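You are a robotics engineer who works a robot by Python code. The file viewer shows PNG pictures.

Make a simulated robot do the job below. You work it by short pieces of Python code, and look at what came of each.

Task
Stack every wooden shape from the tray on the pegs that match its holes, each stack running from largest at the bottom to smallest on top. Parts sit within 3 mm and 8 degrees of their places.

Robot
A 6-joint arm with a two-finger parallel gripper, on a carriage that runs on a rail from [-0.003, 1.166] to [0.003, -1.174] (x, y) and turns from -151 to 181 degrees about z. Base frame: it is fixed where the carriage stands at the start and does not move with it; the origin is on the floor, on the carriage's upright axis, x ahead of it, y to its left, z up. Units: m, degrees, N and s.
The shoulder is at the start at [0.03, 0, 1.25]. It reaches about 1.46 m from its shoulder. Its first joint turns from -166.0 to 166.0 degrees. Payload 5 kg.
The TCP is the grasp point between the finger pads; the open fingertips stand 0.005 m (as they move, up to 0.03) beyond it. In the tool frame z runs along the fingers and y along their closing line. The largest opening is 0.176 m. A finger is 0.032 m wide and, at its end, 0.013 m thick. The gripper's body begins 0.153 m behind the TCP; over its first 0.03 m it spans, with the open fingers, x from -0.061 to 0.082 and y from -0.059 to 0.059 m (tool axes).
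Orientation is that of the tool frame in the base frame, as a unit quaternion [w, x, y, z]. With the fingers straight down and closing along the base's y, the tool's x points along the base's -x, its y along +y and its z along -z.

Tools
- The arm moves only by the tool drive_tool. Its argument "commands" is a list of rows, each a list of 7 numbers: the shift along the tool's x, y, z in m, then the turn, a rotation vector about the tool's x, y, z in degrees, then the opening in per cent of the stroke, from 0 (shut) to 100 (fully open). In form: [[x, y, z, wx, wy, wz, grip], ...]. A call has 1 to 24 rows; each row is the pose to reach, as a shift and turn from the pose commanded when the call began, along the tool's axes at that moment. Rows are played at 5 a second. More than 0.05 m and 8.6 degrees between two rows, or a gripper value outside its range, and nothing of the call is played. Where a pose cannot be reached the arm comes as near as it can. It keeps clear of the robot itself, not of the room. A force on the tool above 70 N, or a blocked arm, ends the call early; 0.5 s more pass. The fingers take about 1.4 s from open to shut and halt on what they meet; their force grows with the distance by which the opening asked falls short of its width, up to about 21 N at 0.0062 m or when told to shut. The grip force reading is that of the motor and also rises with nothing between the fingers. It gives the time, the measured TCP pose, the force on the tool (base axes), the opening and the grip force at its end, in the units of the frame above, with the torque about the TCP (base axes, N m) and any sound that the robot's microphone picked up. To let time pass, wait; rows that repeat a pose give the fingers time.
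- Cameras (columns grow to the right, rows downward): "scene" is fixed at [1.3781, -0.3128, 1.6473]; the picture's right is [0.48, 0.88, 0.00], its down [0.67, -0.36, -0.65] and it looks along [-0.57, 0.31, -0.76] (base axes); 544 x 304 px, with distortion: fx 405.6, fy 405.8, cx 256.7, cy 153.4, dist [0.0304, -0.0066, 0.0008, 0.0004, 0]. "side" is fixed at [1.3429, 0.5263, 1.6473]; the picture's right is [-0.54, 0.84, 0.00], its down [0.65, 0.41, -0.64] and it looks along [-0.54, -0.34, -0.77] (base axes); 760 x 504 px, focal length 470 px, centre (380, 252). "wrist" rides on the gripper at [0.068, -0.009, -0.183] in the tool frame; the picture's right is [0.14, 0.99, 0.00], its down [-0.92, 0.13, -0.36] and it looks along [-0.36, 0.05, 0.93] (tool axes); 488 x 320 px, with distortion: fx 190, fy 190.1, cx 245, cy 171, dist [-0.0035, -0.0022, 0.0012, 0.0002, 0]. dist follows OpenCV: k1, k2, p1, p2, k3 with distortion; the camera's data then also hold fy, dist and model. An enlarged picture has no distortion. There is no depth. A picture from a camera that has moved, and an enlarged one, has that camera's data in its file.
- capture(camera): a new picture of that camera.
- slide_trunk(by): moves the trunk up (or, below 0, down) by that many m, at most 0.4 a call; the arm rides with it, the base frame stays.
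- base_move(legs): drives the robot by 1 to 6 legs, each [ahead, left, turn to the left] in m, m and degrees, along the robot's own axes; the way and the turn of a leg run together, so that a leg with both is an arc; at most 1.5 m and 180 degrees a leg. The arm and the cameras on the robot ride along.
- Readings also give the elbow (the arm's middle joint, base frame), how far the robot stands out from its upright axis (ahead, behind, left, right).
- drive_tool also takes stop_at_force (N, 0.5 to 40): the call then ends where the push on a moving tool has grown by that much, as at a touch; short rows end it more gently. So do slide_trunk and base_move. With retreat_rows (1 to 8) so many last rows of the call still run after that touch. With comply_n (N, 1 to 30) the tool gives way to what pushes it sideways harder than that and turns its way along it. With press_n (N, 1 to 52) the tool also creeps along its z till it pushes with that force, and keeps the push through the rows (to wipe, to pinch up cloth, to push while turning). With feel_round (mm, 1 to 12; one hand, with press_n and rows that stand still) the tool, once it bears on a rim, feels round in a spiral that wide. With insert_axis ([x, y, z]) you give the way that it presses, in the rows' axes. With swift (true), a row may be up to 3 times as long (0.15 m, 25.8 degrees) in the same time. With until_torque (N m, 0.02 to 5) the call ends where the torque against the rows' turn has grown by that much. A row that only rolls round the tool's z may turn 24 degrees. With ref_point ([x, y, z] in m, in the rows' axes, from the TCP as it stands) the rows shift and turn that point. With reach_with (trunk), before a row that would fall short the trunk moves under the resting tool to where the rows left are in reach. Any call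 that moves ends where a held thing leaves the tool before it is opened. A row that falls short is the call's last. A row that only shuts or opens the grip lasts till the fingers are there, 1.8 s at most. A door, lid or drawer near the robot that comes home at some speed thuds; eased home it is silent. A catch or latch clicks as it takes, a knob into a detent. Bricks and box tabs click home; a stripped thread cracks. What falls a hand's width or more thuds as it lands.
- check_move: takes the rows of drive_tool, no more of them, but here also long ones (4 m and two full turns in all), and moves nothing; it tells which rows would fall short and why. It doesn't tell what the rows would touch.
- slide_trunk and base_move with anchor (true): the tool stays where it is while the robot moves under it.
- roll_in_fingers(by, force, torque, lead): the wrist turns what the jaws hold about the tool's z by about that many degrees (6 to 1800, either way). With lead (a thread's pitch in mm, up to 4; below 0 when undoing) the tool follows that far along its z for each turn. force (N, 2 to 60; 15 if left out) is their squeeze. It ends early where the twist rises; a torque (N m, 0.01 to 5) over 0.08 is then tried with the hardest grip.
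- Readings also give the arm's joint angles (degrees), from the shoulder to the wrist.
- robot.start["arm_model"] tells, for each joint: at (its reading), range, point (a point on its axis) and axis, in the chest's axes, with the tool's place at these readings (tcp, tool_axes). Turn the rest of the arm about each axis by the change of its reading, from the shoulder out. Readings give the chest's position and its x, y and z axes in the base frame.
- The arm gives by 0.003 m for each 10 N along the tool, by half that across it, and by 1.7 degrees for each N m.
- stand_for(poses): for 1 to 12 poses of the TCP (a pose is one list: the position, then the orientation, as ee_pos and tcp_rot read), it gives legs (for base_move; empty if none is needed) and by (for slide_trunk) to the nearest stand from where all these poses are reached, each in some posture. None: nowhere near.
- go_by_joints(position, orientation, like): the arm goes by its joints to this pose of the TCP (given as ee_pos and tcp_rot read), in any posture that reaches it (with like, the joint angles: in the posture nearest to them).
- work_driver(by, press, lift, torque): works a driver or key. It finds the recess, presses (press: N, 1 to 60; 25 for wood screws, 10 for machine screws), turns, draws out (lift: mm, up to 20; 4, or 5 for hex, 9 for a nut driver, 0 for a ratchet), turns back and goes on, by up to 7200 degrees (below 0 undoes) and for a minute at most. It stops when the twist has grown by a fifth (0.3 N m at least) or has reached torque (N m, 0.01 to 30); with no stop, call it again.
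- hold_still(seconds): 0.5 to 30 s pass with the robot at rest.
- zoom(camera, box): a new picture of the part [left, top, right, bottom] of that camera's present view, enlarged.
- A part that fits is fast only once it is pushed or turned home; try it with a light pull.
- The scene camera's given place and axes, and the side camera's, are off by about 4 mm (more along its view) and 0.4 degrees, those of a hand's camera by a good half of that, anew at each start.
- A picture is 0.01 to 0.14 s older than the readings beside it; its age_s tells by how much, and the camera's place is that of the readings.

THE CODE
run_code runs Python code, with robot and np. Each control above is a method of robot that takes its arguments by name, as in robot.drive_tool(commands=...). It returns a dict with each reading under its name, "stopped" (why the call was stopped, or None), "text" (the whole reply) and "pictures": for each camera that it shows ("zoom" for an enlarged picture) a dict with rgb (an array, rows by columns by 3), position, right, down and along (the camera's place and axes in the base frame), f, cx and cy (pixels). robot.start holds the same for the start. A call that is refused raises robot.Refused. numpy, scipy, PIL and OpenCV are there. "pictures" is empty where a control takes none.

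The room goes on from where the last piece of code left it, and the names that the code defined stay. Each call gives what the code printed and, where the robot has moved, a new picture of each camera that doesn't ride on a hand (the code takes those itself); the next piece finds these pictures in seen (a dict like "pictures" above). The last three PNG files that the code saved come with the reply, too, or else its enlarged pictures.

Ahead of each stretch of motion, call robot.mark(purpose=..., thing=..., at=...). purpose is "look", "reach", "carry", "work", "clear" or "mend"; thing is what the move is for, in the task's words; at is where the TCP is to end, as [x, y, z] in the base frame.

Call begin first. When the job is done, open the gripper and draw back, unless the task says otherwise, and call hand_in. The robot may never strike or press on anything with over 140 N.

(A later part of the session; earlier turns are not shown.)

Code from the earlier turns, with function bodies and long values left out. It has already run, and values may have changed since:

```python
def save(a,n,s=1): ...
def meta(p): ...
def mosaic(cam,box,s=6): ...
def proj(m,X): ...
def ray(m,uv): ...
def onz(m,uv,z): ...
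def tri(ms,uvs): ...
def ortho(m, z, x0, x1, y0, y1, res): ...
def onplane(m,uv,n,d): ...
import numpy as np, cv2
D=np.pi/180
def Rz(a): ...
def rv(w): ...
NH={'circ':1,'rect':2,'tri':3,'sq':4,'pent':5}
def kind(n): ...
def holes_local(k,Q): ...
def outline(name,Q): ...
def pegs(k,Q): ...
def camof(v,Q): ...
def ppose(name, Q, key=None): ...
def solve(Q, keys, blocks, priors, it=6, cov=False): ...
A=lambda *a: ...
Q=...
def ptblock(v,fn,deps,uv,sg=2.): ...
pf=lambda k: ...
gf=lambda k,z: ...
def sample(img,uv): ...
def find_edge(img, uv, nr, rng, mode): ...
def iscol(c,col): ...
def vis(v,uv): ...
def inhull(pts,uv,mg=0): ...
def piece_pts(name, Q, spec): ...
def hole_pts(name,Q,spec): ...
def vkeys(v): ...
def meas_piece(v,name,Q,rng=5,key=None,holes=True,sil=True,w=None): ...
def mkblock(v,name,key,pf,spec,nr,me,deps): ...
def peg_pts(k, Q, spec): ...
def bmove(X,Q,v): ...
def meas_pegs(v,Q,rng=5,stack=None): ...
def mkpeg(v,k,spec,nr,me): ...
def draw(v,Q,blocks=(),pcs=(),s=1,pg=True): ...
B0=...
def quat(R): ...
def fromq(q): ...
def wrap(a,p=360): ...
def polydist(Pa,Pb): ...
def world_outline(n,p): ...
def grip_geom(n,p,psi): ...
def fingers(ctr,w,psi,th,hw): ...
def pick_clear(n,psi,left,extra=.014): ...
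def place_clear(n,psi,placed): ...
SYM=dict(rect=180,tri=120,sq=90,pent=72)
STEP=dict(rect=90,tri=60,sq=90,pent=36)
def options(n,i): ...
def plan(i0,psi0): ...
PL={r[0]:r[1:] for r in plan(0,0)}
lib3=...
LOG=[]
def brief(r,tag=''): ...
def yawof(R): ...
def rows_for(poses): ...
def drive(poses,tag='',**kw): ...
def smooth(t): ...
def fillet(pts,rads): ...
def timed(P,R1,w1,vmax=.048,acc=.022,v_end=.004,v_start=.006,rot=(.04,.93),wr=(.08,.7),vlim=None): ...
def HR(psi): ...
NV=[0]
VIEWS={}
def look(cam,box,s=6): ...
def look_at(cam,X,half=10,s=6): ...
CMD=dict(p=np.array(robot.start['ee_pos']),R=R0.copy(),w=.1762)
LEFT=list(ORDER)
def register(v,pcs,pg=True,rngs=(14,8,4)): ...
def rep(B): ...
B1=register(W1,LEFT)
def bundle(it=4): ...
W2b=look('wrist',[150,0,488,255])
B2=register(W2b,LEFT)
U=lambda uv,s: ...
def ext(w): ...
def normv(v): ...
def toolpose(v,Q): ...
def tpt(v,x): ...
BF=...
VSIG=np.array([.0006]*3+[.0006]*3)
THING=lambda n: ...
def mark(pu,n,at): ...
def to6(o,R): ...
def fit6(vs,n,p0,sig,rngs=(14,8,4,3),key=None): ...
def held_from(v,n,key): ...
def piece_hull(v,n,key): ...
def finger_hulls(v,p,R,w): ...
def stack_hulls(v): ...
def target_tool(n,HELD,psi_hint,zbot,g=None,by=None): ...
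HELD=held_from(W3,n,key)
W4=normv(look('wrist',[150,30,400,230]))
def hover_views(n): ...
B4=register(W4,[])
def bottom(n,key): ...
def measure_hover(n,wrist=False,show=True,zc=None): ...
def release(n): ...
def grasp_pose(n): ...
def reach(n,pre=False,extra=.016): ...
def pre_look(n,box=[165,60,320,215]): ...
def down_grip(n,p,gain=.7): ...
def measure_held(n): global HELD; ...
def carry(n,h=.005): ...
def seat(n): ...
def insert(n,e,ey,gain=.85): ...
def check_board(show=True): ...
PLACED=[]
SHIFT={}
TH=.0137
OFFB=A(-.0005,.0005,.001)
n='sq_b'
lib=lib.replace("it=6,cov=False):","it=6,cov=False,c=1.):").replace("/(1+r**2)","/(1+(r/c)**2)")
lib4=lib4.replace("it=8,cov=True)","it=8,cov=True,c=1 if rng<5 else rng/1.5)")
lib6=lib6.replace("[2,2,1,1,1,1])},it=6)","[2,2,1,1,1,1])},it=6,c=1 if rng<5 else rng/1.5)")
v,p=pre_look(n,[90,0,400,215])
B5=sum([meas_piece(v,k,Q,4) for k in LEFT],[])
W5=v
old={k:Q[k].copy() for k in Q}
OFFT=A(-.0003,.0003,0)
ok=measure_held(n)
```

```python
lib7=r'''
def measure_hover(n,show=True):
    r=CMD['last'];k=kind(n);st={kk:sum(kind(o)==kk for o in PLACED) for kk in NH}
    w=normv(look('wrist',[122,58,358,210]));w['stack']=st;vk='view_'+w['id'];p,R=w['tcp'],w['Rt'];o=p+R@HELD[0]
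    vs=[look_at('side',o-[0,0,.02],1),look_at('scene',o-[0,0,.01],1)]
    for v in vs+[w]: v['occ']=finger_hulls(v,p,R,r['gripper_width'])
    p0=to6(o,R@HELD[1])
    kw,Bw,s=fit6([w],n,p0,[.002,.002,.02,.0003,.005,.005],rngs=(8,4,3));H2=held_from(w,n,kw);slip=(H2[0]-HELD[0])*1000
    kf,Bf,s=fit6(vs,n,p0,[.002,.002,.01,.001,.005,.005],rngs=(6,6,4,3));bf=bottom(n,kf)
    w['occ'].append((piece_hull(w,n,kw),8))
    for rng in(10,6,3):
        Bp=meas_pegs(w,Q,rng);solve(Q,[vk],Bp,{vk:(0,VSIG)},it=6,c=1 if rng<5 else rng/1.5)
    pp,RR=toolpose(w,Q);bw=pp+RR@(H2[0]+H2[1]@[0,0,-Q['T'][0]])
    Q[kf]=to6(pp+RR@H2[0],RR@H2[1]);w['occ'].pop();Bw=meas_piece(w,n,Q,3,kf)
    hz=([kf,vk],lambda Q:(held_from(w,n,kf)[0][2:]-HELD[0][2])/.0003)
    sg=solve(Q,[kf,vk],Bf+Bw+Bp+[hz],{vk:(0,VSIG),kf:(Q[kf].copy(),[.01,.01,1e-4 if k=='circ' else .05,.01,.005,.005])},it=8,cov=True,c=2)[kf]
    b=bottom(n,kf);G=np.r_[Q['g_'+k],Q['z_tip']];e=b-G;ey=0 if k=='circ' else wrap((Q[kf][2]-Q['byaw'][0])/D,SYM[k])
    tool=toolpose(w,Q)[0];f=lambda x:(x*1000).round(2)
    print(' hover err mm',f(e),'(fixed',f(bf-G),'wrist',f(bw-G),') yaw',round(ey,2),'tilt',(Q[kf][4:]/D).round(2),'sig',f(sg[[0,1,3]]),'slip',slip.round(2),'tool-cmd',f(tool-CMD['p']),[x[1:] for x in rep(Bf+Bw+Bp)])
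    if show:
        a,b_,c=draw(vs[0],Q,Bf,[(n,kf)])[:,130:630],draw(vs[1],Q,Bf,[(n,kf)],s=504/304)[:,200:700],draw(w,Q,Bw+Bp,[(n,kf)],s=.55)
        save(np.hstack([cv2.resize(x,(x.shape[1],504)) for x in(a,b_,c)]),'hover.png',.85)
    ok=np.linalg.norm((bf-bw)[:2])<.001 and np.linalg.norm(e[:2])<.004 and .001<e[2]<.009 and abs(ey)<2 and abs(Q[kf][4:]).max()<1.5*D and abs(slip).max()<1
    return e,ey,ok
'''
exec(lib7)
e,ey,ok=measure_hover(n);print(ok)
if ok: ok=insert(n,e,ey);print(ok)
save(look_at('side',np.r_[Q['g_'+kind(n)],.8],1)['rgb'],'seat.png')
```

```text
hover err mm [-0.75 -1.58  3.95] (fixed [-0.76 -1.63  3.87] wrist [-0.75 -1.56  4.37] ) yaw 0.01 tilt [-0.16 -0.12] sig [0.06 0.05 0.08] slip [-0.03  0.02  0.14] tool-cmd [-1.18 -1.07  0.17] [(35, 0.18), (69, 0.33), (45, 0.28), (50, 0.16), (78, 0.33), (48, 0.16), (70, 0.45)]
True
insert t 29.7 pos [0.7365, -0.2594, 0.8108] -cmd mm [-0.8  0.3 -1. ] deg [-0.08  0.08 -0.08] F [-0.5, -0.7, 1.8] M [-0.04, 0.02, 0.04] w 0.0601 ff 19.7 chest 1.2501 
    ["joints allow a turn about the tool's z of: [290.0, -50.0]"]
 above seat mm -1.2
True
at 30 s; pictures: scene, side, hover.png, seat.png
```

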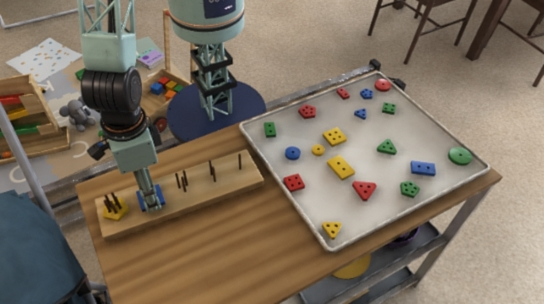

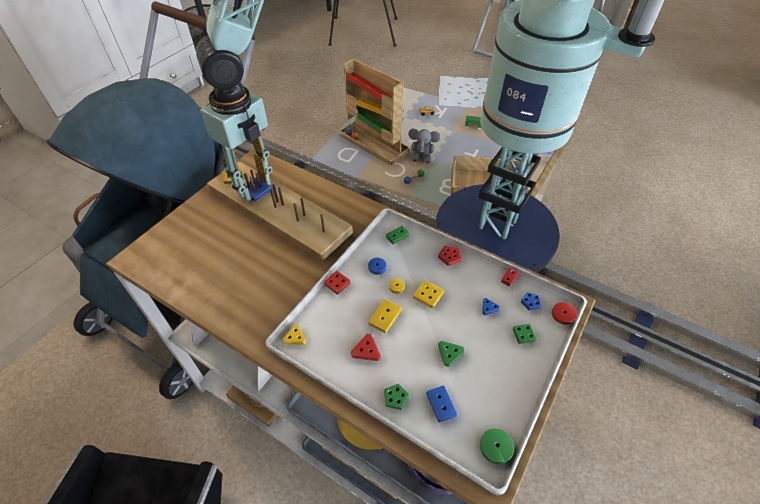

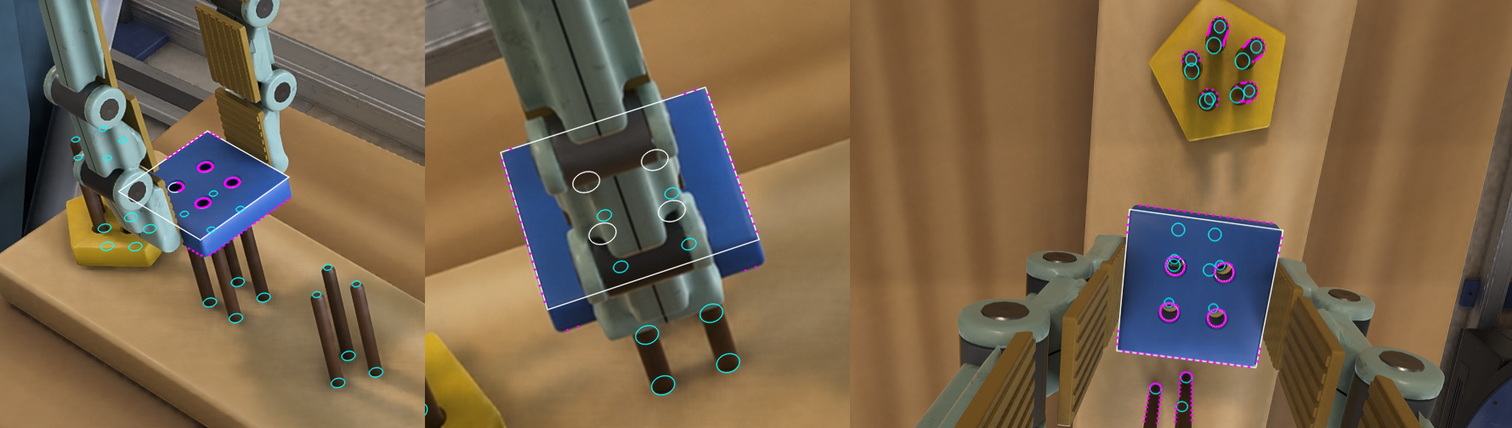

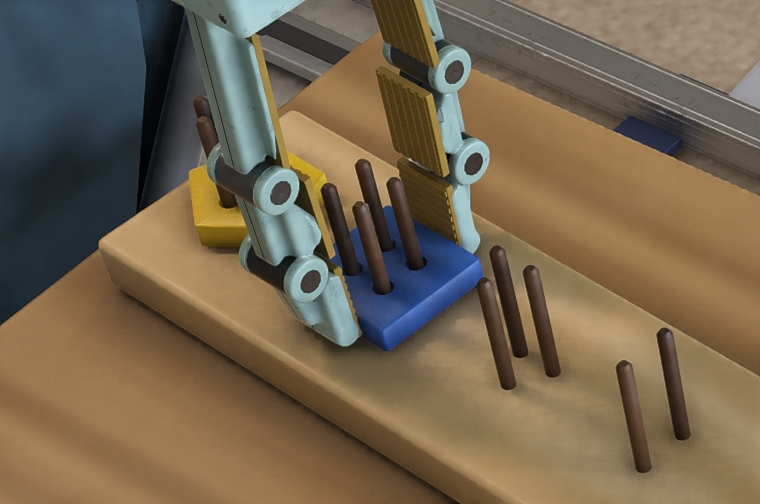

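```python
OFFB=A(-.0008,0,.0005)
def board_ok():
    check_board();b=Q['bshift'];return np.linalg.norm(b[:2])<.0004 and abs(b[2])<.002
def finish(n):
    if not measure_held(n): print('HELD?');return False
    if not board_ok(): print('BOARD?');return False
    carry(n)
    global e,ey
    e,ey,ok=measure_hover(n)
    if not ok: print('HOVER?');return False
    ok=insert(n,e,ey)
    save(look_at('side',np.r_[Q['g_'+kind(n)],.81],1)['rgb'],'seat.png');print(n,'seated',ok);return ok
def cycle(prev,n,pre=False,extra=.016):
    release(prev)
    if not reach(n,pre,extra):
        v,p=pre_look(n)
        if np.linalg.norm(p-CMD['p'])>.004: print('PRE?');return False
        down_grip(n,p)
    return finish(n)
cycle('sq_b','tri_r')
```

```text
clear t 31.4 pos [0.7373, -0.2587, 0.8789] -cmd mm [-0.   1.  -1.1] deg [-0.08  0.08 -0.08] F [0.3, 0.7, -0.4] M [-0.01, 0.09, 0.03] w 0.0702 ff 0.1 chest 1.2501 
    ["joints allow a turn about the tool's z of: [290.0, -50.0]"]
rows 17
reach+grip t 35.6 pos [0.9687, 0.244, 0.7877] -cmd mm [-0.   0.5 -0.2] deg [-0.05  0.1   0.09] F [1.2, 0.3, 0.4] M [0.02, 0.03, 0.01] w 0.055 ff 19.4 chest 1.2501 
    ["joints allow a turn about the tool's z of: [220.0, -120.0]"]
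 held [-0.6  6.3 18.5] sig [0.05 0.08 0.25] dyaw 0.05 w 0.0548 tcp-tgt [-0.1  0.3 -0.4] [(43, 0.07), (56, 0.22)]
 board shift [0.2  0.12 0.77]
rows 15
carry t 39.1 pos [0.7487, -0.1731, 0.8773] -cmd mm [-2.1  1.5  0.8] deg [-0.16  0.17  0.18] F [0.7, -0.3, -0.1] M [-0.03, -0.03, -0.02] w 0.055 ff 19.3 chest 1.2501 
    ["joints allow a turn about the tool's z of: [280.0, -50.0]"]
 hover err mm [-0.76  0.59  4.7 ] (fixed [-0.63  0.71  4.82] wrist [-0.79  0.51  4.99] ) yaw 0.27 tilt [-0.12  0.21] sig [0.07 0.06 0.08] slip [-0.02  0.01  0.05] tool-cmd [-1.46  0.61  0.45] [(25, 0.12), (60, 0.21), (14, 0.13), (35, 0.04), (42, 0.54), (50, 0.18), (5, 0.18), (68, 0.62)]
insert t 42.4 pos [0.7501, -0.1739, 0.8116] -cmd mm [-1.3  1.2  0.9] deg [-0.15  0.17  0.34] F [-1.0, 0.5, 1.8] M [0.04, 0.04, 0.01] w 0.055 ff 19.9 chest 1.2501 
    ["joints allow a turn about the tool's z of: [280.0, -60.0]"]
 above seat mm 0.5
tri_r seated True
at 42 s; pictures: scene, side, board.png, hover.png, seat.png
```

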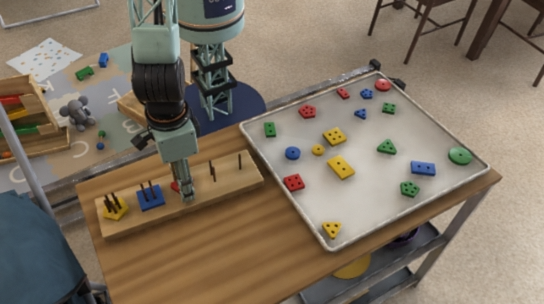

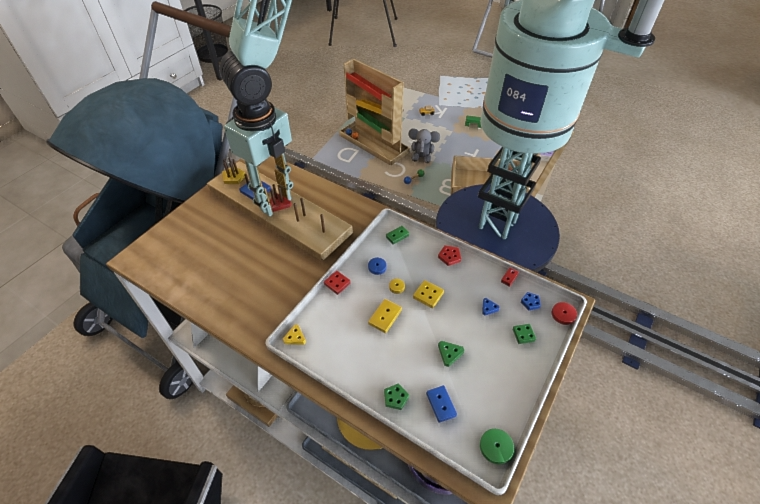

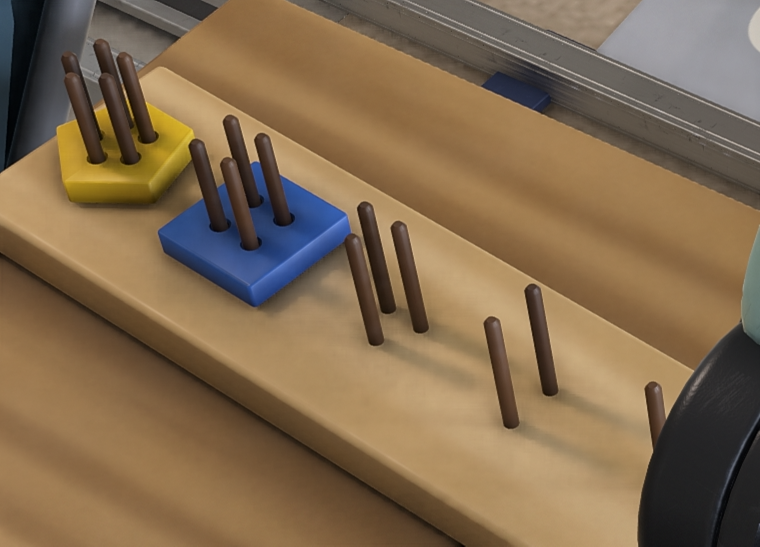

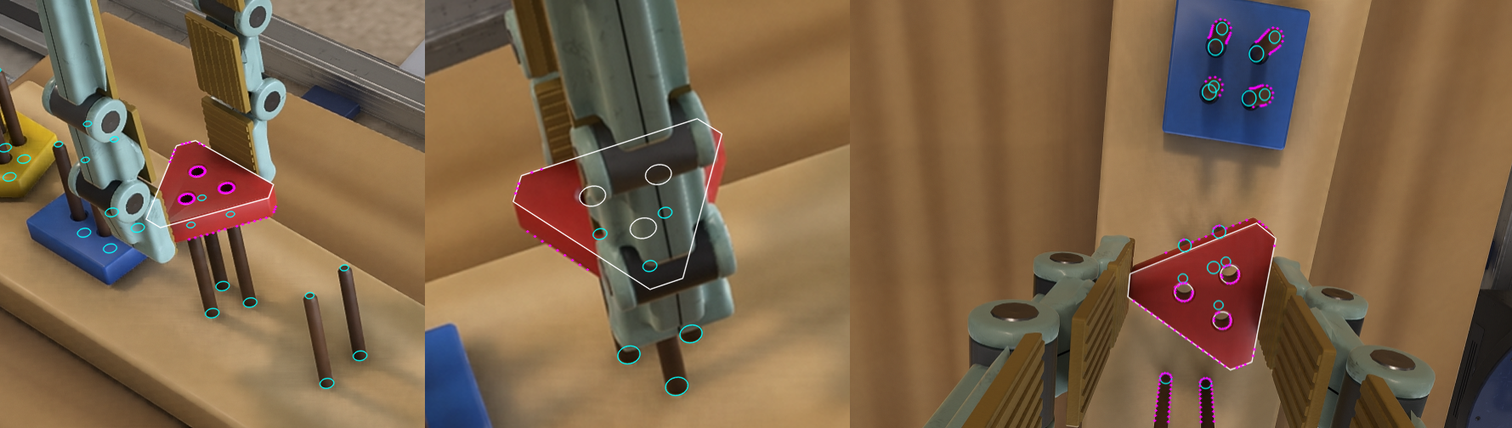

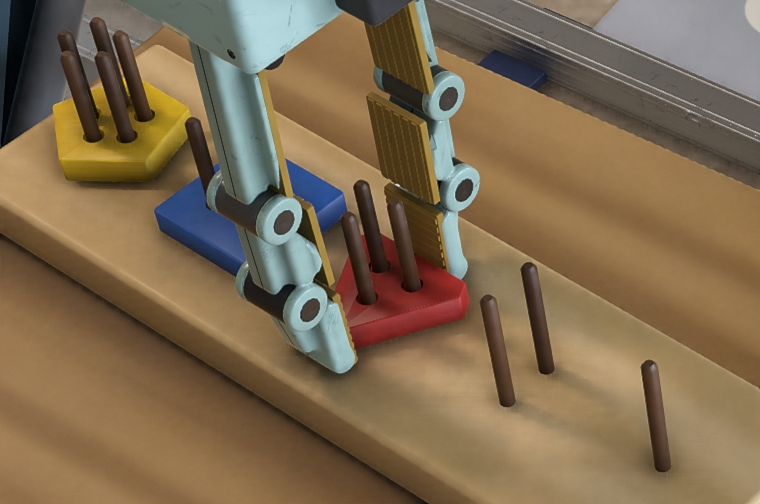

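```python
lib3=lib3.replace("if l.split(':')[0] not in robot.start]","if l.split(':')[0] not in robot.start and not l.startswith('joints allow')]")
_L,_N,_V=LOG,NV,VIEWS;exec(lib3);LOG,NV,VIEWS=_L,_N,_V
OFFB=A(-.001,0,.0005)
cycle('tri_r','rect_y',extra=.014)
```

```text
clear t 44.3 pos [0.7529, -0.1744, 0.879] -cmd mm [ 1.5  0.7 -1. ] deg [-0.15  0.17 -0.14] F [-0.3, -0.3, 0.8] M [-0.03, 0.0, 0.0] w 0.0643 ff 0.0 chest 1.2501 
rows 14
reach+grip t 47.9 pos [0.8725, 0.236, 0.7866] -cmd mm [-1.1 -0.5 -0.5] deg [-0.24  0.08 -0.  ] F [0.2, -0.1, 0.0] M [0.01, -0.04, 0.0] w 0.0711 ff 20.3 chest 1.2501 
 held [-0.9 -0.1 17.6] sig [0.05 0.08 0.25] dyaw 0.03 w 0.0704 tcp-tgt [-0.8  0.1 -0.6] [(48, 0.07), (40, 0.19)]
 board shift [0.33 0.09 0.67]
rows 12
carry t 50.7 pos [0.7516, -0.0947, 0.874] -cmd mm [ 0.3 -1.  -1.6] deg [-0.15  0.33  0.09] F [0.3, 0.0, -0.8] M [-0.03, 0.01, 0.05] w 0.0711 ff 20.6 chest 1.2501 
 hover err mm [ 1.32 -1.13  2.6 ] (fixed [ 1.46 -1.09  2.65] wrist [ 1.27 -1.23  2.87] ) yaw 0.15 tilt [-0.08  0.26] sig [0.07 0.05 0.08] slip [-0.03 -0.02  0.13] tool-cmd [ 0.45 -1.14 -1.56] [(36, 0.08), (40, 0.27), (23, 0.18), (30, 0.14), (40, 0.31), (26, 0.18), (30, 0.28)]
insert t 54.0 pos [0.7478, -0.0935, 0.8113] -cmd mm [-2.4 -0.7 -0.6] deg [-0.24  0.09  0.18] F [0.7, -0.2, -0.4] M [0.04, -0.02, 0.0] w 0.0711 ff 20.1 chest 1.2501 
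 above seat mm 1.0
rect_y seated True
at 54 s; pictures: scene, side, board.png, hover.png, seat.png
```

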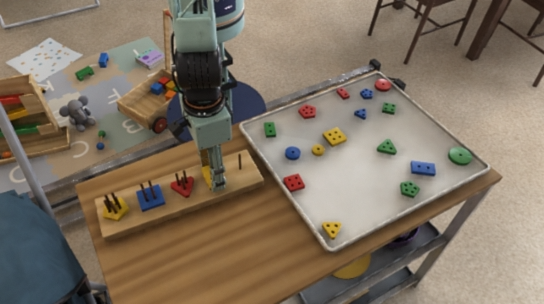

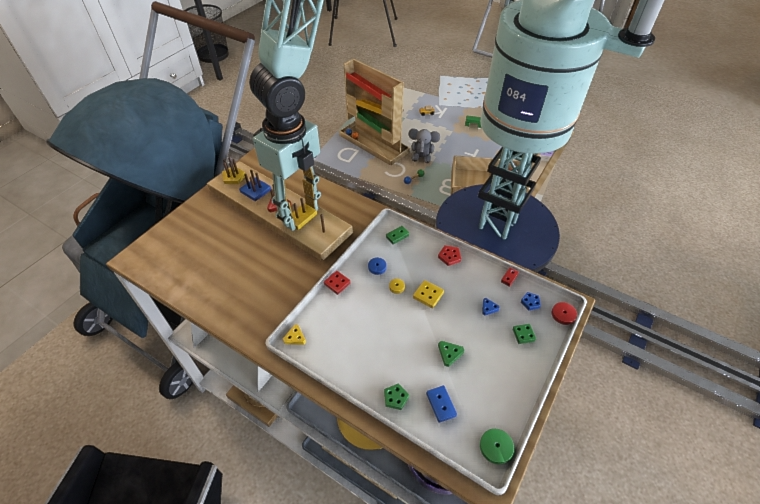

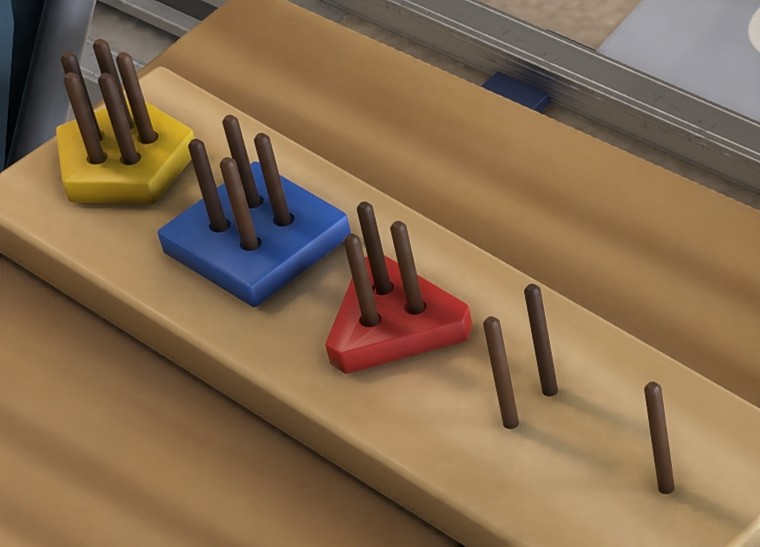

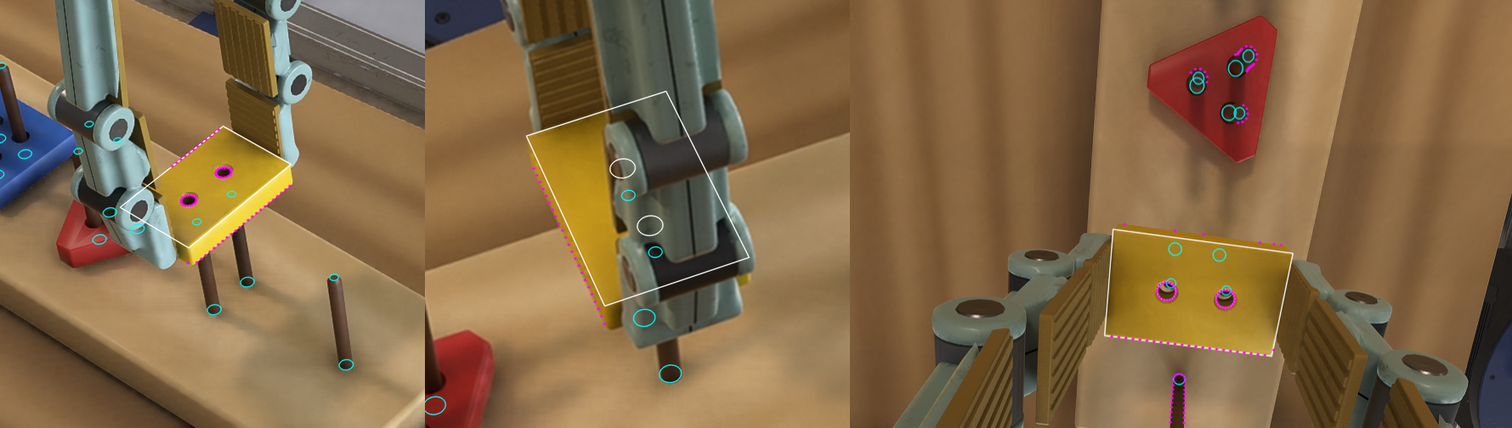

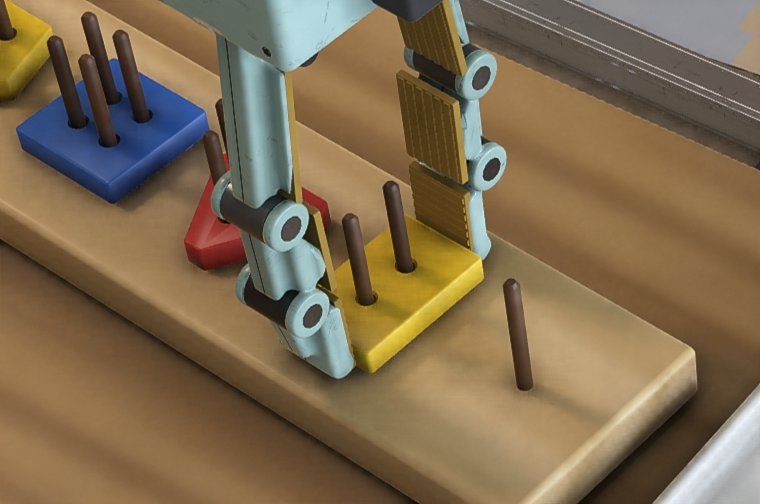

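```python
G0={k:Q['g_'+k].copy() for k in NH};BY0=Q['byaw'].copy()
def board_ok():
    vs=check_board();b=Q['bshift'].copy()
    if np.linalg.norm(b[:2])>.0015 or abs(b[2])>.006: return False
    for k in NH: Q['g_'+k]=bmove(np.r_[Q['g_'+k],0],Q,vs[0])[:2]
    Q['byaw']=Q['byaw']+b[2];Q['bshift']=np.zeros(3)
    print(' board total',[((Q['g_'+k]-G0[k])*1000).round(2) for k in('circ','pent')]);return True
cycle('rect_y','circ_g',extra=.014)
```

```text
clear t 55.6 pos [0.7503, -0.0929, 0.8815] -cmd mm [ 0.1 -0.1  1.5] deg [-0.33 -0.15  0.18] F [-0.4, -0.2, 0.3] M [0.0, -0.03, 0.0] w 0.0812 ff 0.0 chest 1.2501 
rows 20
reach+grip t 60.5 pos [0.998, 0.5563, 0.786] -cmd mm [-1.8  1.4 -1.7] deg [0. 0. 0.] F [-0.3, -0.1, 1.7] M [-0.01, 0.02, -0.03] w 0.0595 ff 20.0 chest 1.2501 
 held [ 1.  -0.1 17.2] sig [0.05 0.07 0.21] dyaw 0.0 w 0.0596 tcp-tgt [-1.7  1.5 -1.7] [(37, 0.14), (15, 0.27)]
 board shift [0.32 0.09 0.67]
 board total [array([0.21, 0.1 ]), array([0.43, 0.08])]
rows 18
carry t 64.4 pos [0.7587, -0.0157, 0.8756] -cmd mm [-0.  -0.6  0.4] deg [-0.05  0.1   0.18] F [0.2, 0.4, 0.0] M [-0.02, 0.02, -0.02] w 0.0595 ff 19.7 chest 1.2501 
 hover err mm [ 0.95 -0.95  3.72] (fixed [ 1.03 -0.86  3.82] wrist [ 0.89 -1.02  3.85] ) yaw 0 tilt [-0.02  0.01] sig [0.07 0.07 0.1 ] slip [-0.02 -0.03  0.09] tool-cmd [-0.08 -0.97 -0.55] [(33, 0.11), (20, 0.22), (13, 0.35), (37, 0.25), (15, 0.26), (27, 0.15)]
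insert t 67.8 pos [0.7573, -0.0145, 0.811] -cmd mm [-0.6 -0.2  0.7] deg [-0.05 -0.15  0.18] F [1.8, -2.2, 0.5] M [-0.03, -0.15, -0.03] w 0.0595 ff 19.5 chest 1.2501 
 above seat mm 1.2
circ_g seated True
at 68 s; pictures: scene, side, board.png, hover.png, seat.png
```

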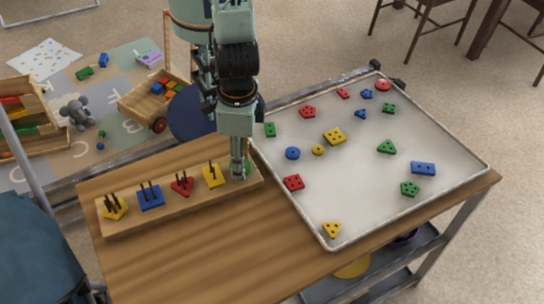

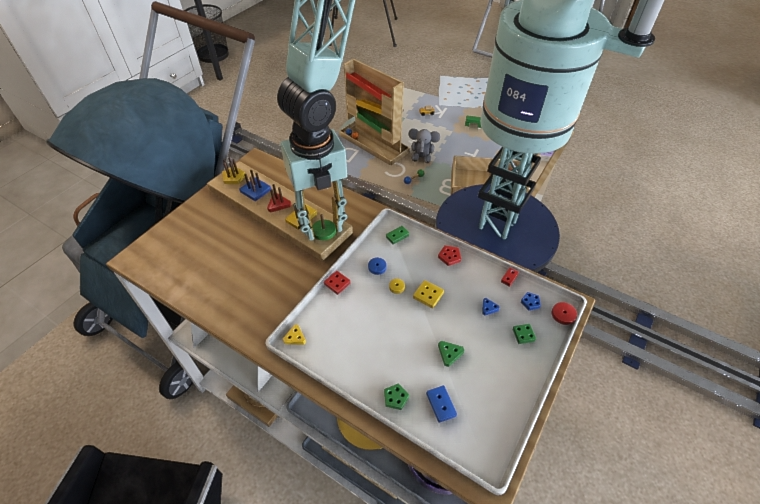

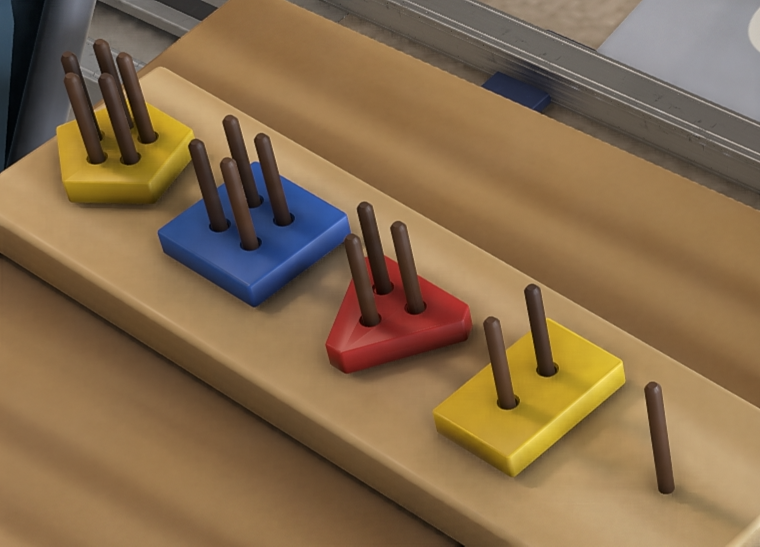

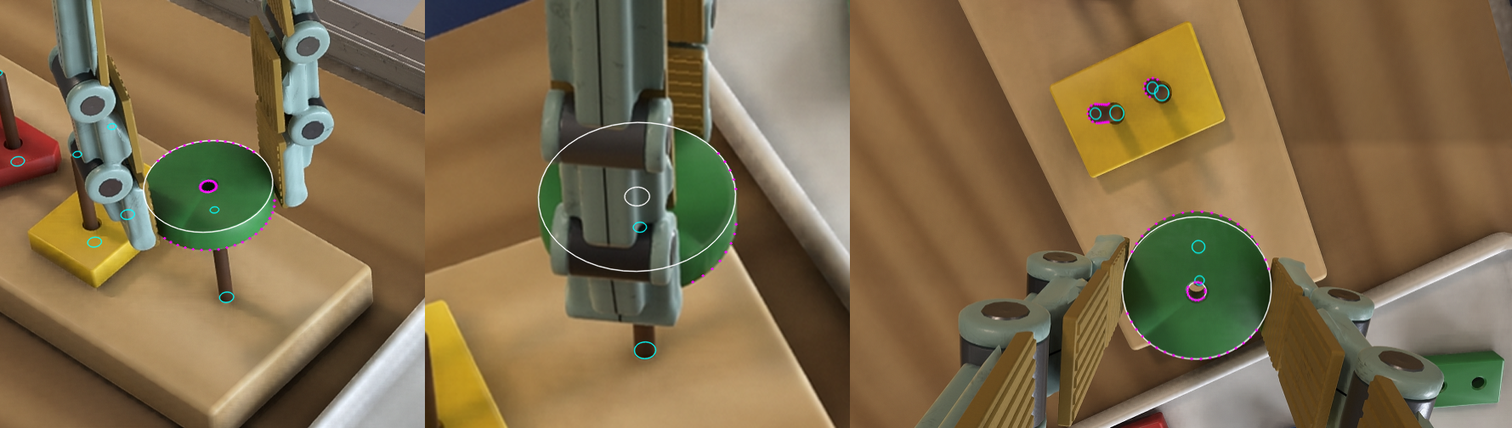

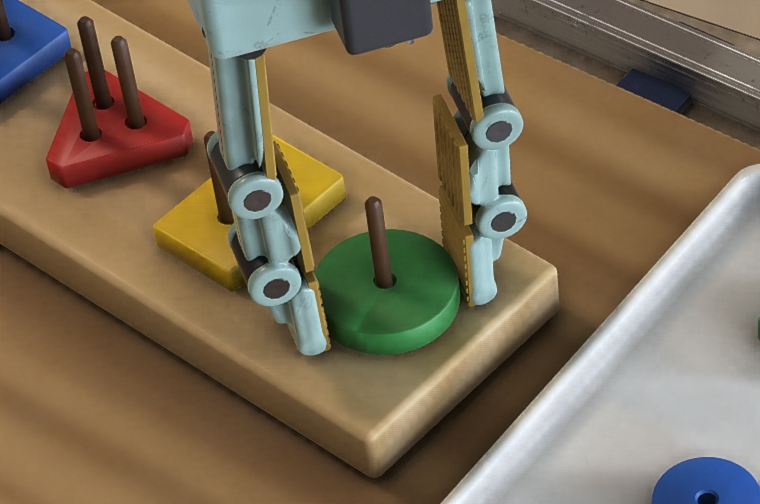

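```python
lib8=r'''
def insert(n,e,ey):
    c0=CMD['p'].copy();dz=-(e[2]+.3*(.005-e[2])+Q['z_tip'][0]-seat(n)+.0003);R1=Rz(-ey*.6*D)@CMD['R']
    z1=-(e[2]+.003);za=list(np.linspace(0,z1,int(np.ceil(-z1/.003))+1)[1:]);zb=list(np.linspace(z1,dz,int(np.ceil((z1-dz)/.0049))+1)[1:])
    gs=[.7]+[.88]*(len(za)-1)+list(np.linspace(.88,.88-.35*(z1-dz)/.058,len(zb)+1)[1:])
    r=drive([(c0+np.r_[-e[:2]*g,z],R1,CMD['w']) for g,z in zip(gs,za+zb)],'insert',stop_at_force=10)
    zb=(np.array(r['ee_pos'])+fromq(r['tcp_rot'])@HELD[0])[2]-Q['T'][0];print(' above seat mm',round((zb-seat(n))*1000,1))
    return not r['stopped'] and abs(zb-seat(n))<.0028
'''
exec(lib8)
def grasp_pose(n):
    a=PL[n][0];p=Q['p_'+n];k=kind(n)
    if k!='circ': a=a+wrap(p[2]/D-90-a,STEP[k])
    ctr,w=grip_geom(n,p,a);ctr=ctr+SHIFT.get(n,0)*np.array([np.cos(a*D),np.sin(a*D)])
    return np.r_[ctr,Q['z_tray'][0]+.0033+ext(w)],a,w
TH=.014;OFFB=A(-.0006,0,-.0002);OFFT=A(-.0007,.0005,-.0004)
bv=[v for v in VIEWS.values() if v.get('bkey')]
for cam in('side','scene'):
    L=[v for v in bv if v['cam']==cam]
    for v in L[1:]:
        out=[]
        for k in('pent','sq','rect'):
            u=proj(camof(L[0],Q),np.r_[G0[k],.835]).astype(int);sl=(slice(max(u[1]-45,0),u[1]+25),slice(max(u[0]-55,0),u[0]+55))
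            g=lambda v:cv2.cvtColor(v['rgb'],cv2.COLOR_RGB2GRAY)[sl].astype(np.float32)
            out.append(cv2.findTransformECC(g(L[0]),g(v),np.eye(2,3,dtype=np.float32),cv2.MOTION_TRANSLATION)[1][:,2]-[v['cx']-L[0]['cx'],v['cy']-L[0]['cy']])
        print(cam,v['id'],np.round(out,2).tolist())
```

```text
side si27 [[-0.21, 0.24], [-0.27, 0.06], [0.0, 0.29]]
side si34 [[-0.41, 0.25], [-0.47, 0.19], [-0.18, -0.04]]
side si41 [[-0.4, 0.29], [-0.46, 0.18], [-0.3, -0.42]]
scene sc28 [[0.49, 0.31], [-0.74, -2.96], [0.32, 0.17]]
scene sc35 [[0.52, 0.54], [-0.72, -2.88], [0.39, 0.27]]
scene sc42 [[0.47, 0.5], [-0.73, -2.85], [0.29, 0.2]]
at 68 s; pictures: none, as the robot has not moved
```

```python
cycle('circ_g','pent_r')
```

```text
clear t 69.7 pos [0.7577, -0.0126, 0.8792] -cmd mm [-0.2  1.7 -0.8] deg [0.   0.   0.18] F [0.1, 0.5, -1.1] M [-0.03, -0.04, 0.0] w 0.0698 ff 0.1 chest 1.2501 
rows 13
reach+grip t 73.1 pos [0.644, 0.2825, 0.787] -cmd mm [-0.2  1.3 -1.6] deg [-0.    0.23 -0.18] F [-0.2, -0.3, 0.1] M [-0.06, -0.01, 0.06] w 0.054 ff 20.0 chest 1.2501 
 held [ 1.5 -2.9 18.5] sig [0.08 0.04 0.24] dyaw -0.17 w 0.0538 tcp-tgt [ 0.2  0.9 -0.5] [(40, 0.15), (84, 0.25)]
 board shift [-0.07 -0.06  0.25]
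 board total [array([0.1 , 0.04]), array([0.41, 0.02])]
rows 18
carry t 77.1 pos [0.7319, -0.3437, 0.8766] -cmd mm [-0.7  1.1 -0.6] deg [-0.36 -0.04 -0.05] F [0.1, 0.7, -0.1] M [0.0, 0.03, -0.01] w 0.054 ff 19.8 chest 1.2501 
 hover err mm [0.6  0.46 4.33] (fixed [0.9  0.37 4.66] wrist [0.3  0.55 4.97] ) yaw -0.16 tilt [-0.11  0.1 ] sig [0.08 0.07 0.11] slip [-0.04 -0.    0.02] tool-cmd [-0.19  0.71 -0.39] [(11, 0.76), (28, 0.12), (93, 0.15), (43, 0.31), (69, 0.26), (77, 0.46)]
insert t 80.1 pos [0.7315, -0.3445, 0.8248] -cmd mm [-0.7  0.6 -0.7] deg [-0.11  0.02 -0.15] F [1.4, 2.5, -0.5] M [0.07, -0.05, 0.02] w 0.054 ff 19.7 chest 1.2501 
 above seat mm -0.4
pent_r seated True
at 80 s; pictures: scene, side, board.png, hover.png, seat.png
```

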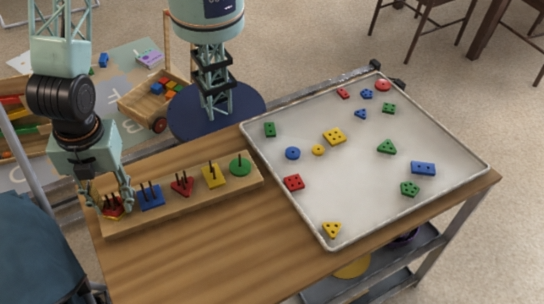

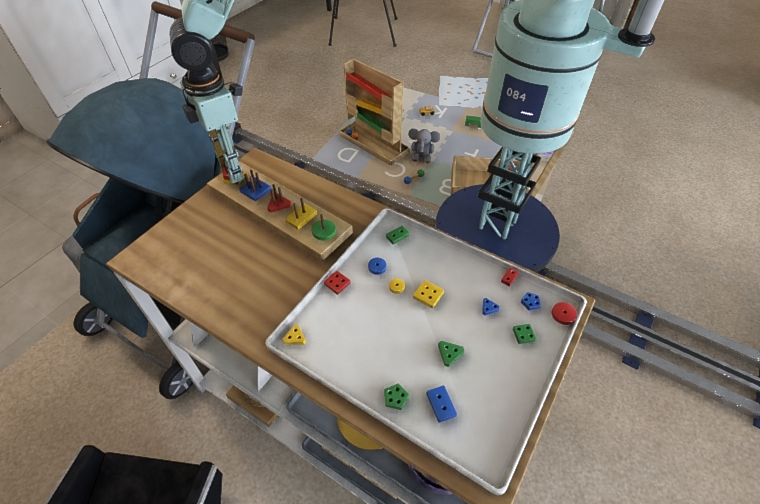

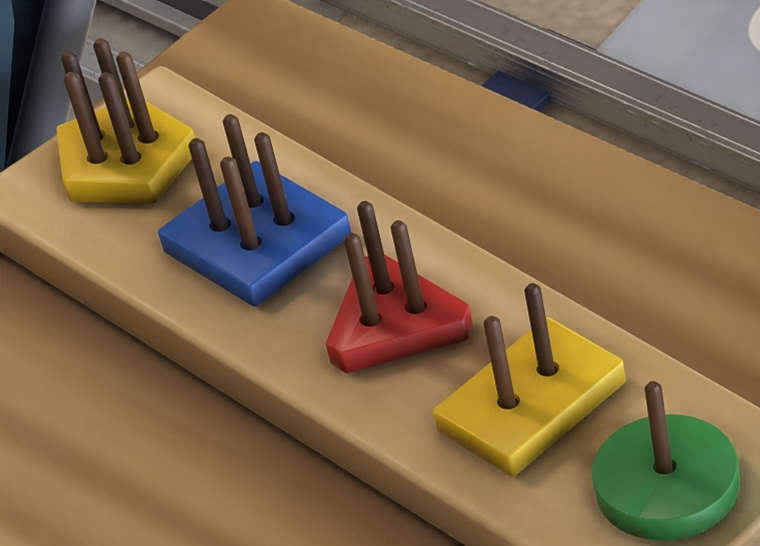

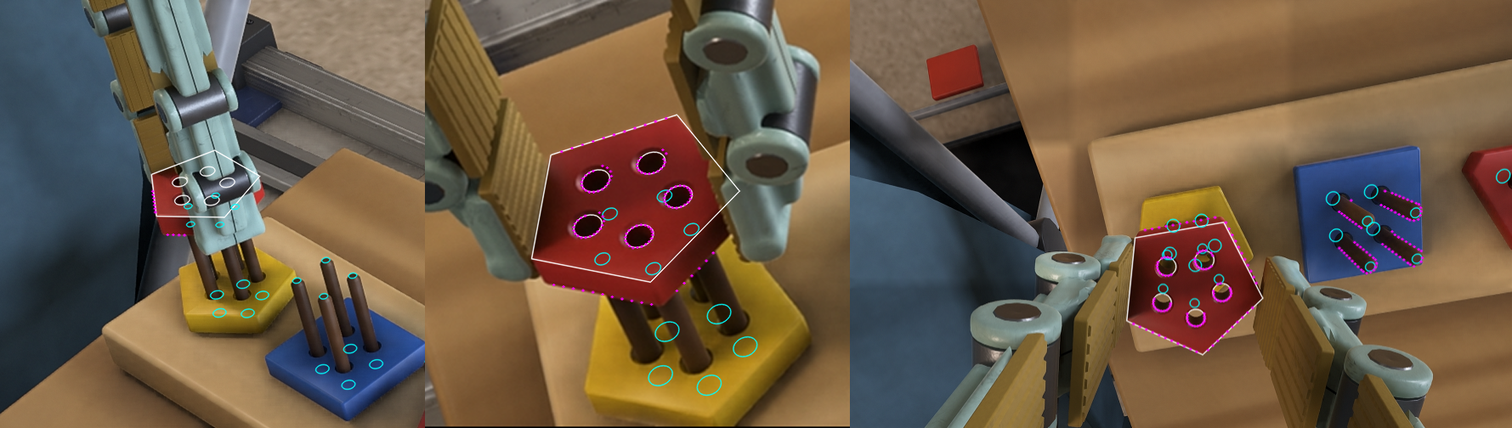

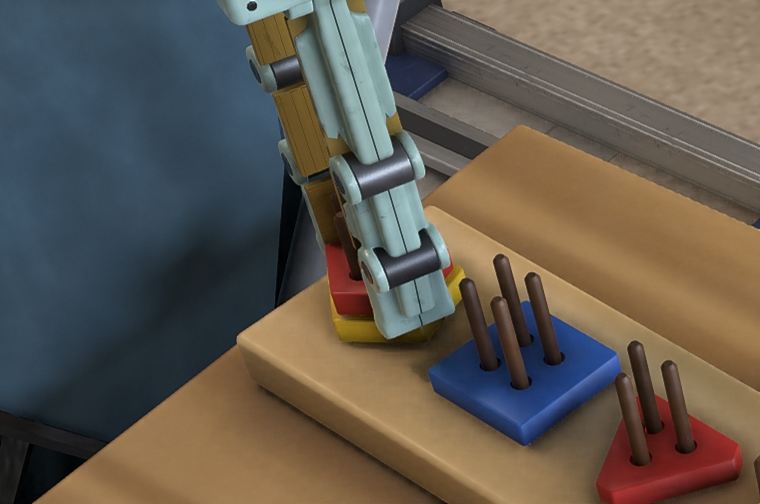

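```python
cycle('pent_r','sq_y',extra=.014)
```

```text
clear t 81.6 pos [0.7312, -0.3433, 0.8781] -cmd mm [-1.   1.8 -1.9] deg [-0.27 -0.18 -0.15] F [0.0, -0.7, -0.6] M [0.02, 0.04, -0.01] w 0.0632 ff 0.1 chest 1.2501 
rows 18
reach+grip t 86.0 pos [0.7717, 0.2888, 0.7869] -cmd mm [-0.6  0.1 -1.8] deg [-0.23  0.    0.1 ] F [-0.4, 0.4, 0.4] M [0.0, 0.03, 0.02] w 0.0525 ff 19.5 chest 1.2501 
 held [ 0.4 -0.2 17.4] sig [0.07 0.05 0.22] dyaw 0.25 w 0.0522 tcp-tgt [-0.1 -0.3 -1.8] [(38, 0.06), (77, 0.25)]
 board shift [0.03 0.02 0.1 ]
 board total [array([0.12, 0.06]), array([0.45, 0.03])]
rows 17
carry t 89.9 pos [0.7366, -0.2593, 0.8762] -cmd mm [-1.2  0.7  0.1] deg [-0.11  0.    0.11] F [0.3, 0.8, 0.6] M [0.0, 0.01, -0.01] w 0.0525 ff 19.5 chest 1.2501 
 hover err mm [ 0.64 -0.38  4.38] (fixed [ 0.92 -0.33  4.66] wrist [ 0.48 -0.34  4.7 ] ) yaw 0.01 tilt [0.06 0.26] sig [0.05 0.06 0.07] slip [-0.01  0.   -0.09] tool-cmd [-0.07 -0.3  -0.58] [(15, 0.32), (26, 0.34), (34, 0.08), (70, 0.16), (38, 0.41), (62, 0.23), (38, 0.35), (42, 0.25)]
insert t 92.9 pos [0.7372, -0.2592, 0.8242] -cmd mm [-0.2  0.6 -0.2] deg [-0.11  0.    0.12] F [0.3, 0.5, -0.8] M [0.01, 0.02, -0.02] w 0.0525 ff 19.8 chest 1.2501 
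 above seat mm 0.2
sq_y seated True
at 93 s; pictures: scene, side, board.png, hover.png, seat.png
```

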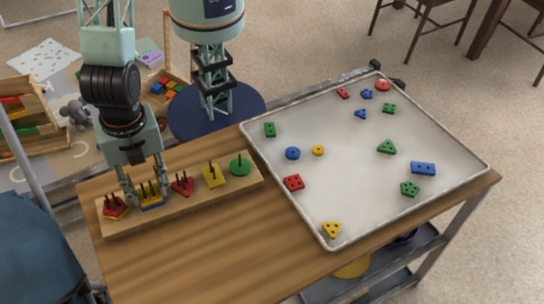

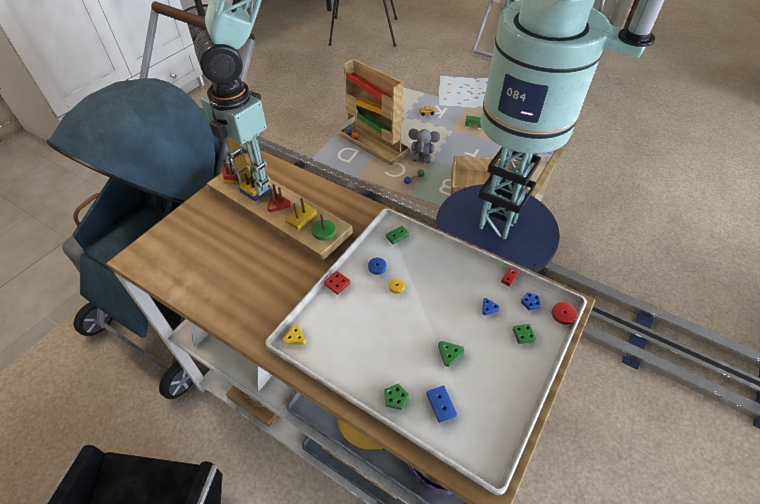

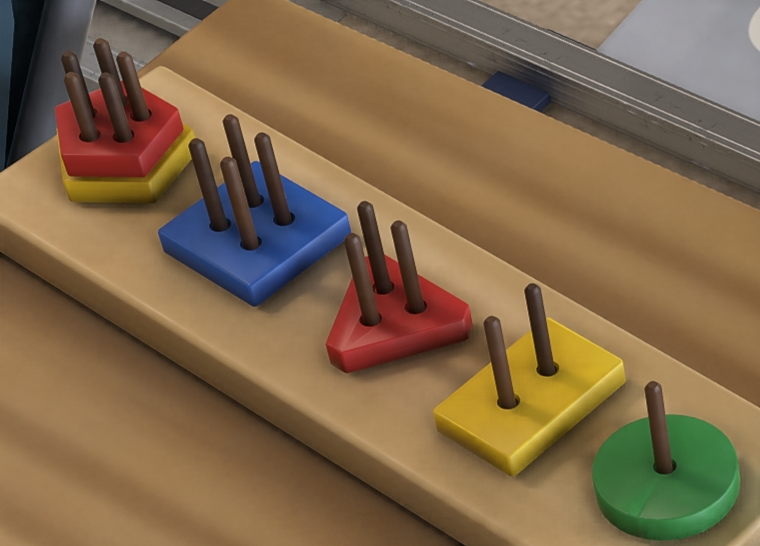

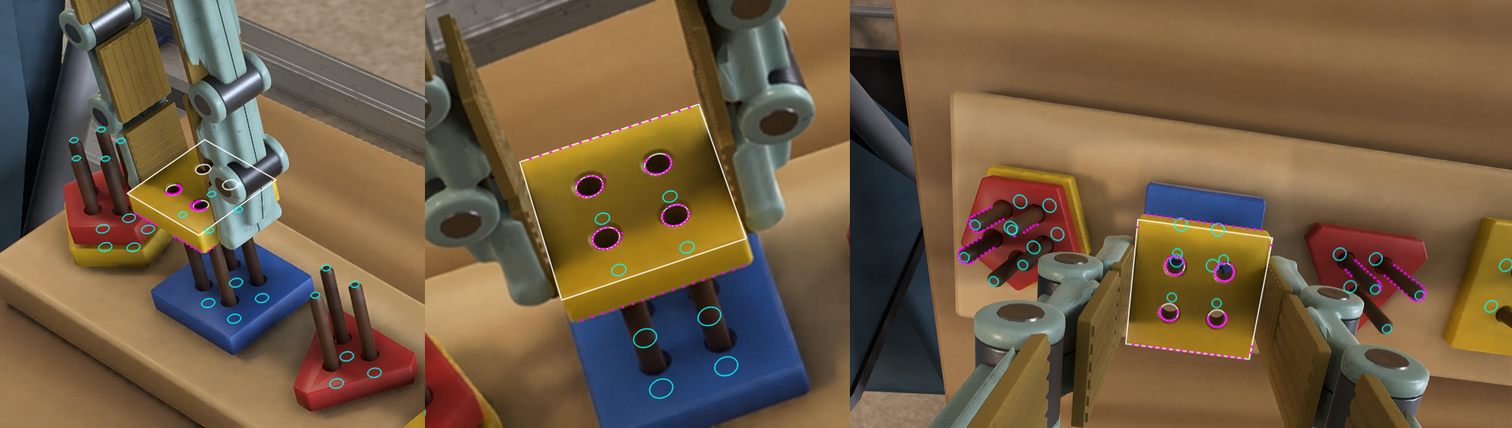

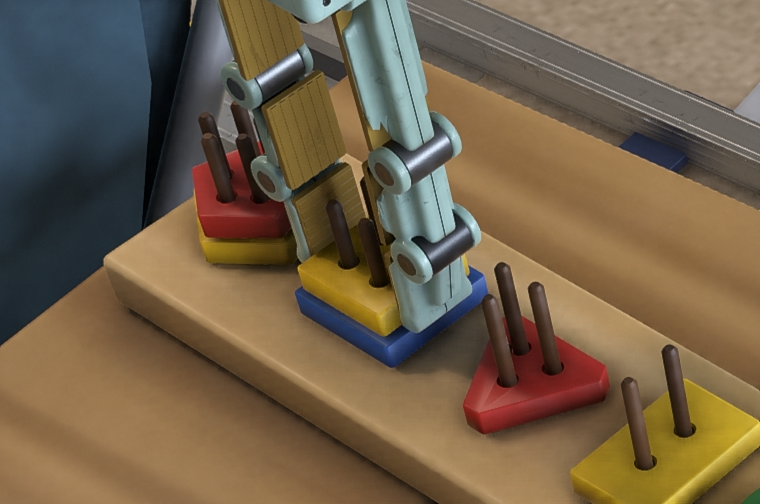

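```python
def fit_placed(vs,ns):
    out={}
    for o in ns:
        k=kind(o);lev=[x for x in PLACED if kind(x)==k].index(o);key='f_'+o
        p0=np.r_[Q['g_'+k],Q['byaw'],Q['z_board'][0]+TH*lev+Q['T'][0],0,0];Q[key]=p0.copy()
        for rng in(5,3):
            B=sum([meas_piece(v,o,Q,rng,key,holes=False) for v in vs],[])
            s=solve(Q,[key],B,{key:(p0,[.002,.002,1e-4 if k=='circ' else .05,.003,.01,.01])},it=6,cov=True)[key]
        print(o,'layer',lev,'xy off',((Q[key][:2]-p0[:2])*1000).round(2),'yaw',round((Q[key][2]-p0[2])/D,2),'bottom above board',round((Q[key][3]-Q['T'][0]-Q['z_board'][0])*1000,2),'+-',round(s[3]*1000,2),'tilt',(Q[key][4:]/D).round(2),[x[1:] for x in rep(B)])
bv=[v for v in VIEWS.values() if v.get('bkey')][-2:]
fit_placed(bv,PLACED)
```

```text
pent_y layer 0 xy off [-0.28  0.02] yaw -0.29 bottom above board 0.15 +- 0.37 tilt [ 0.05 -0.03] [(28, 0.21), (19, 0.11)]
sq_b layer 0 xy off [0.1  0.86] yaw -0.06 bottom above board -0.13 +- 0.28 tilt [-0.01 -0.2 ] [(65, 0.15), (70, 0.22)]
tri_r layer 0 xy off [0.16 0.1 ] yaw -0.34 bottom above board -0.16 +- 0.27 tilt [-0.03 -0.12] [(50, 0.13), (49, 0.24)]
rect_y layer 0 xy off [-0.48  0.58] yaw 0.04 bottom above board -0.04 +- 0.24 tilt [ 0.05 -0.12] [(66, 0.1), (59, 0.23)]
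circ_g layer 0 xy off [-0.4   0.29] yaw -0.0 bottom above board -0.18 +- 0.26 tilt [-0.07 -0.25] [(40, 0.13), (40, 0.15)]
pent_r layer 1 xy off [-0.03 -0.23] yaw 0.03 bottom above board 12.91 +- 0.26 tilt [-0.21  0.01] [(46, 0.17), (42, 0.1)]
at 93 s; pictures: none, as the robot has not moved
```

```python
TH=.013;OFFT=A(-.0006,.0005,-.0008);OFFB=A(-.0004,0,-.0003)
cycle('sq_y','tri_g')
```

```text
clear t 94.6 pos [0.7374, -0.2579, 0.8791] -cmd mm [-0.   1.9 -0.9] deg [-0.23 -0.1   0.12] F [-0.6, -0.1, -0.1] M [0.03, -0.06, -0.03] w 0.0622 ff 0.0 chest 1.2501 
rows 19
reach+grip t 99.3 pos [0.8751, 0.3912, 0.7871] -cmd mm [-0.9 -0.7 -2. ] deg [-0.1   0.13  0.1 ] F [0.3, -0.5, -0.3] M [-0.03, -0.01, 0.0] w 0.0487 ff 19.3 chest 1.2501 
 held [-0.6  5.5 18.8] sig [0.1  0.05 0.3 ] dyaw 0.68 w 0.0485 tcp-tgt [-1.1 -1.4 -1.2] [(33, 0.06), (41, 0.31)]
 board shift [-0.01 -0.02 -0.09]
 board total [array([0.12, 0.04]), array([0.43, 0.02])]
rows 17
carry t 103.2 pos [0.7384, -0.1761, 0.8766] -cmd mm [-2.3  1.5 -1. ] deg [-0.22  0.07  0.09] F [0.9, 0.1, 0.1] M [-0.01, 0.04, -0.03] w 0.0487 ff 19.7 chest 1.2501 
 hover err mm [-1.68  0.53  4.62] (fixed [-1.77  0.57  4.49] wrist [-1.62  0.33  4.39] ) yaw 0.1 tilt [-0.04 -0.11] sig [0.07 0.06 0.1 ] slip [-0.02 -0.03 -0.03] tool-cmd [-1.93  0.55 -1.07] [(11, 0.2), (29, 0.19), (48, 0.13), (31, 0.14), (39, 0.35), (49, 0.24)]
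insert t 106.2 pos [0.7409, -0.1776, 0.8235] -cmd mm [-0.9  0.4 -1.2] deg [-0.04  0.25  0.05] F [-3.5, 0.0, 1.5] M [0.04, 0.08, 0.05] w 0.0487 ff 19.3 chest 1.2501 
 above seat mm -0.9
tri_g seated True
at 106 s; pictures: scene, side, board.png, hover.png, seat.png
```

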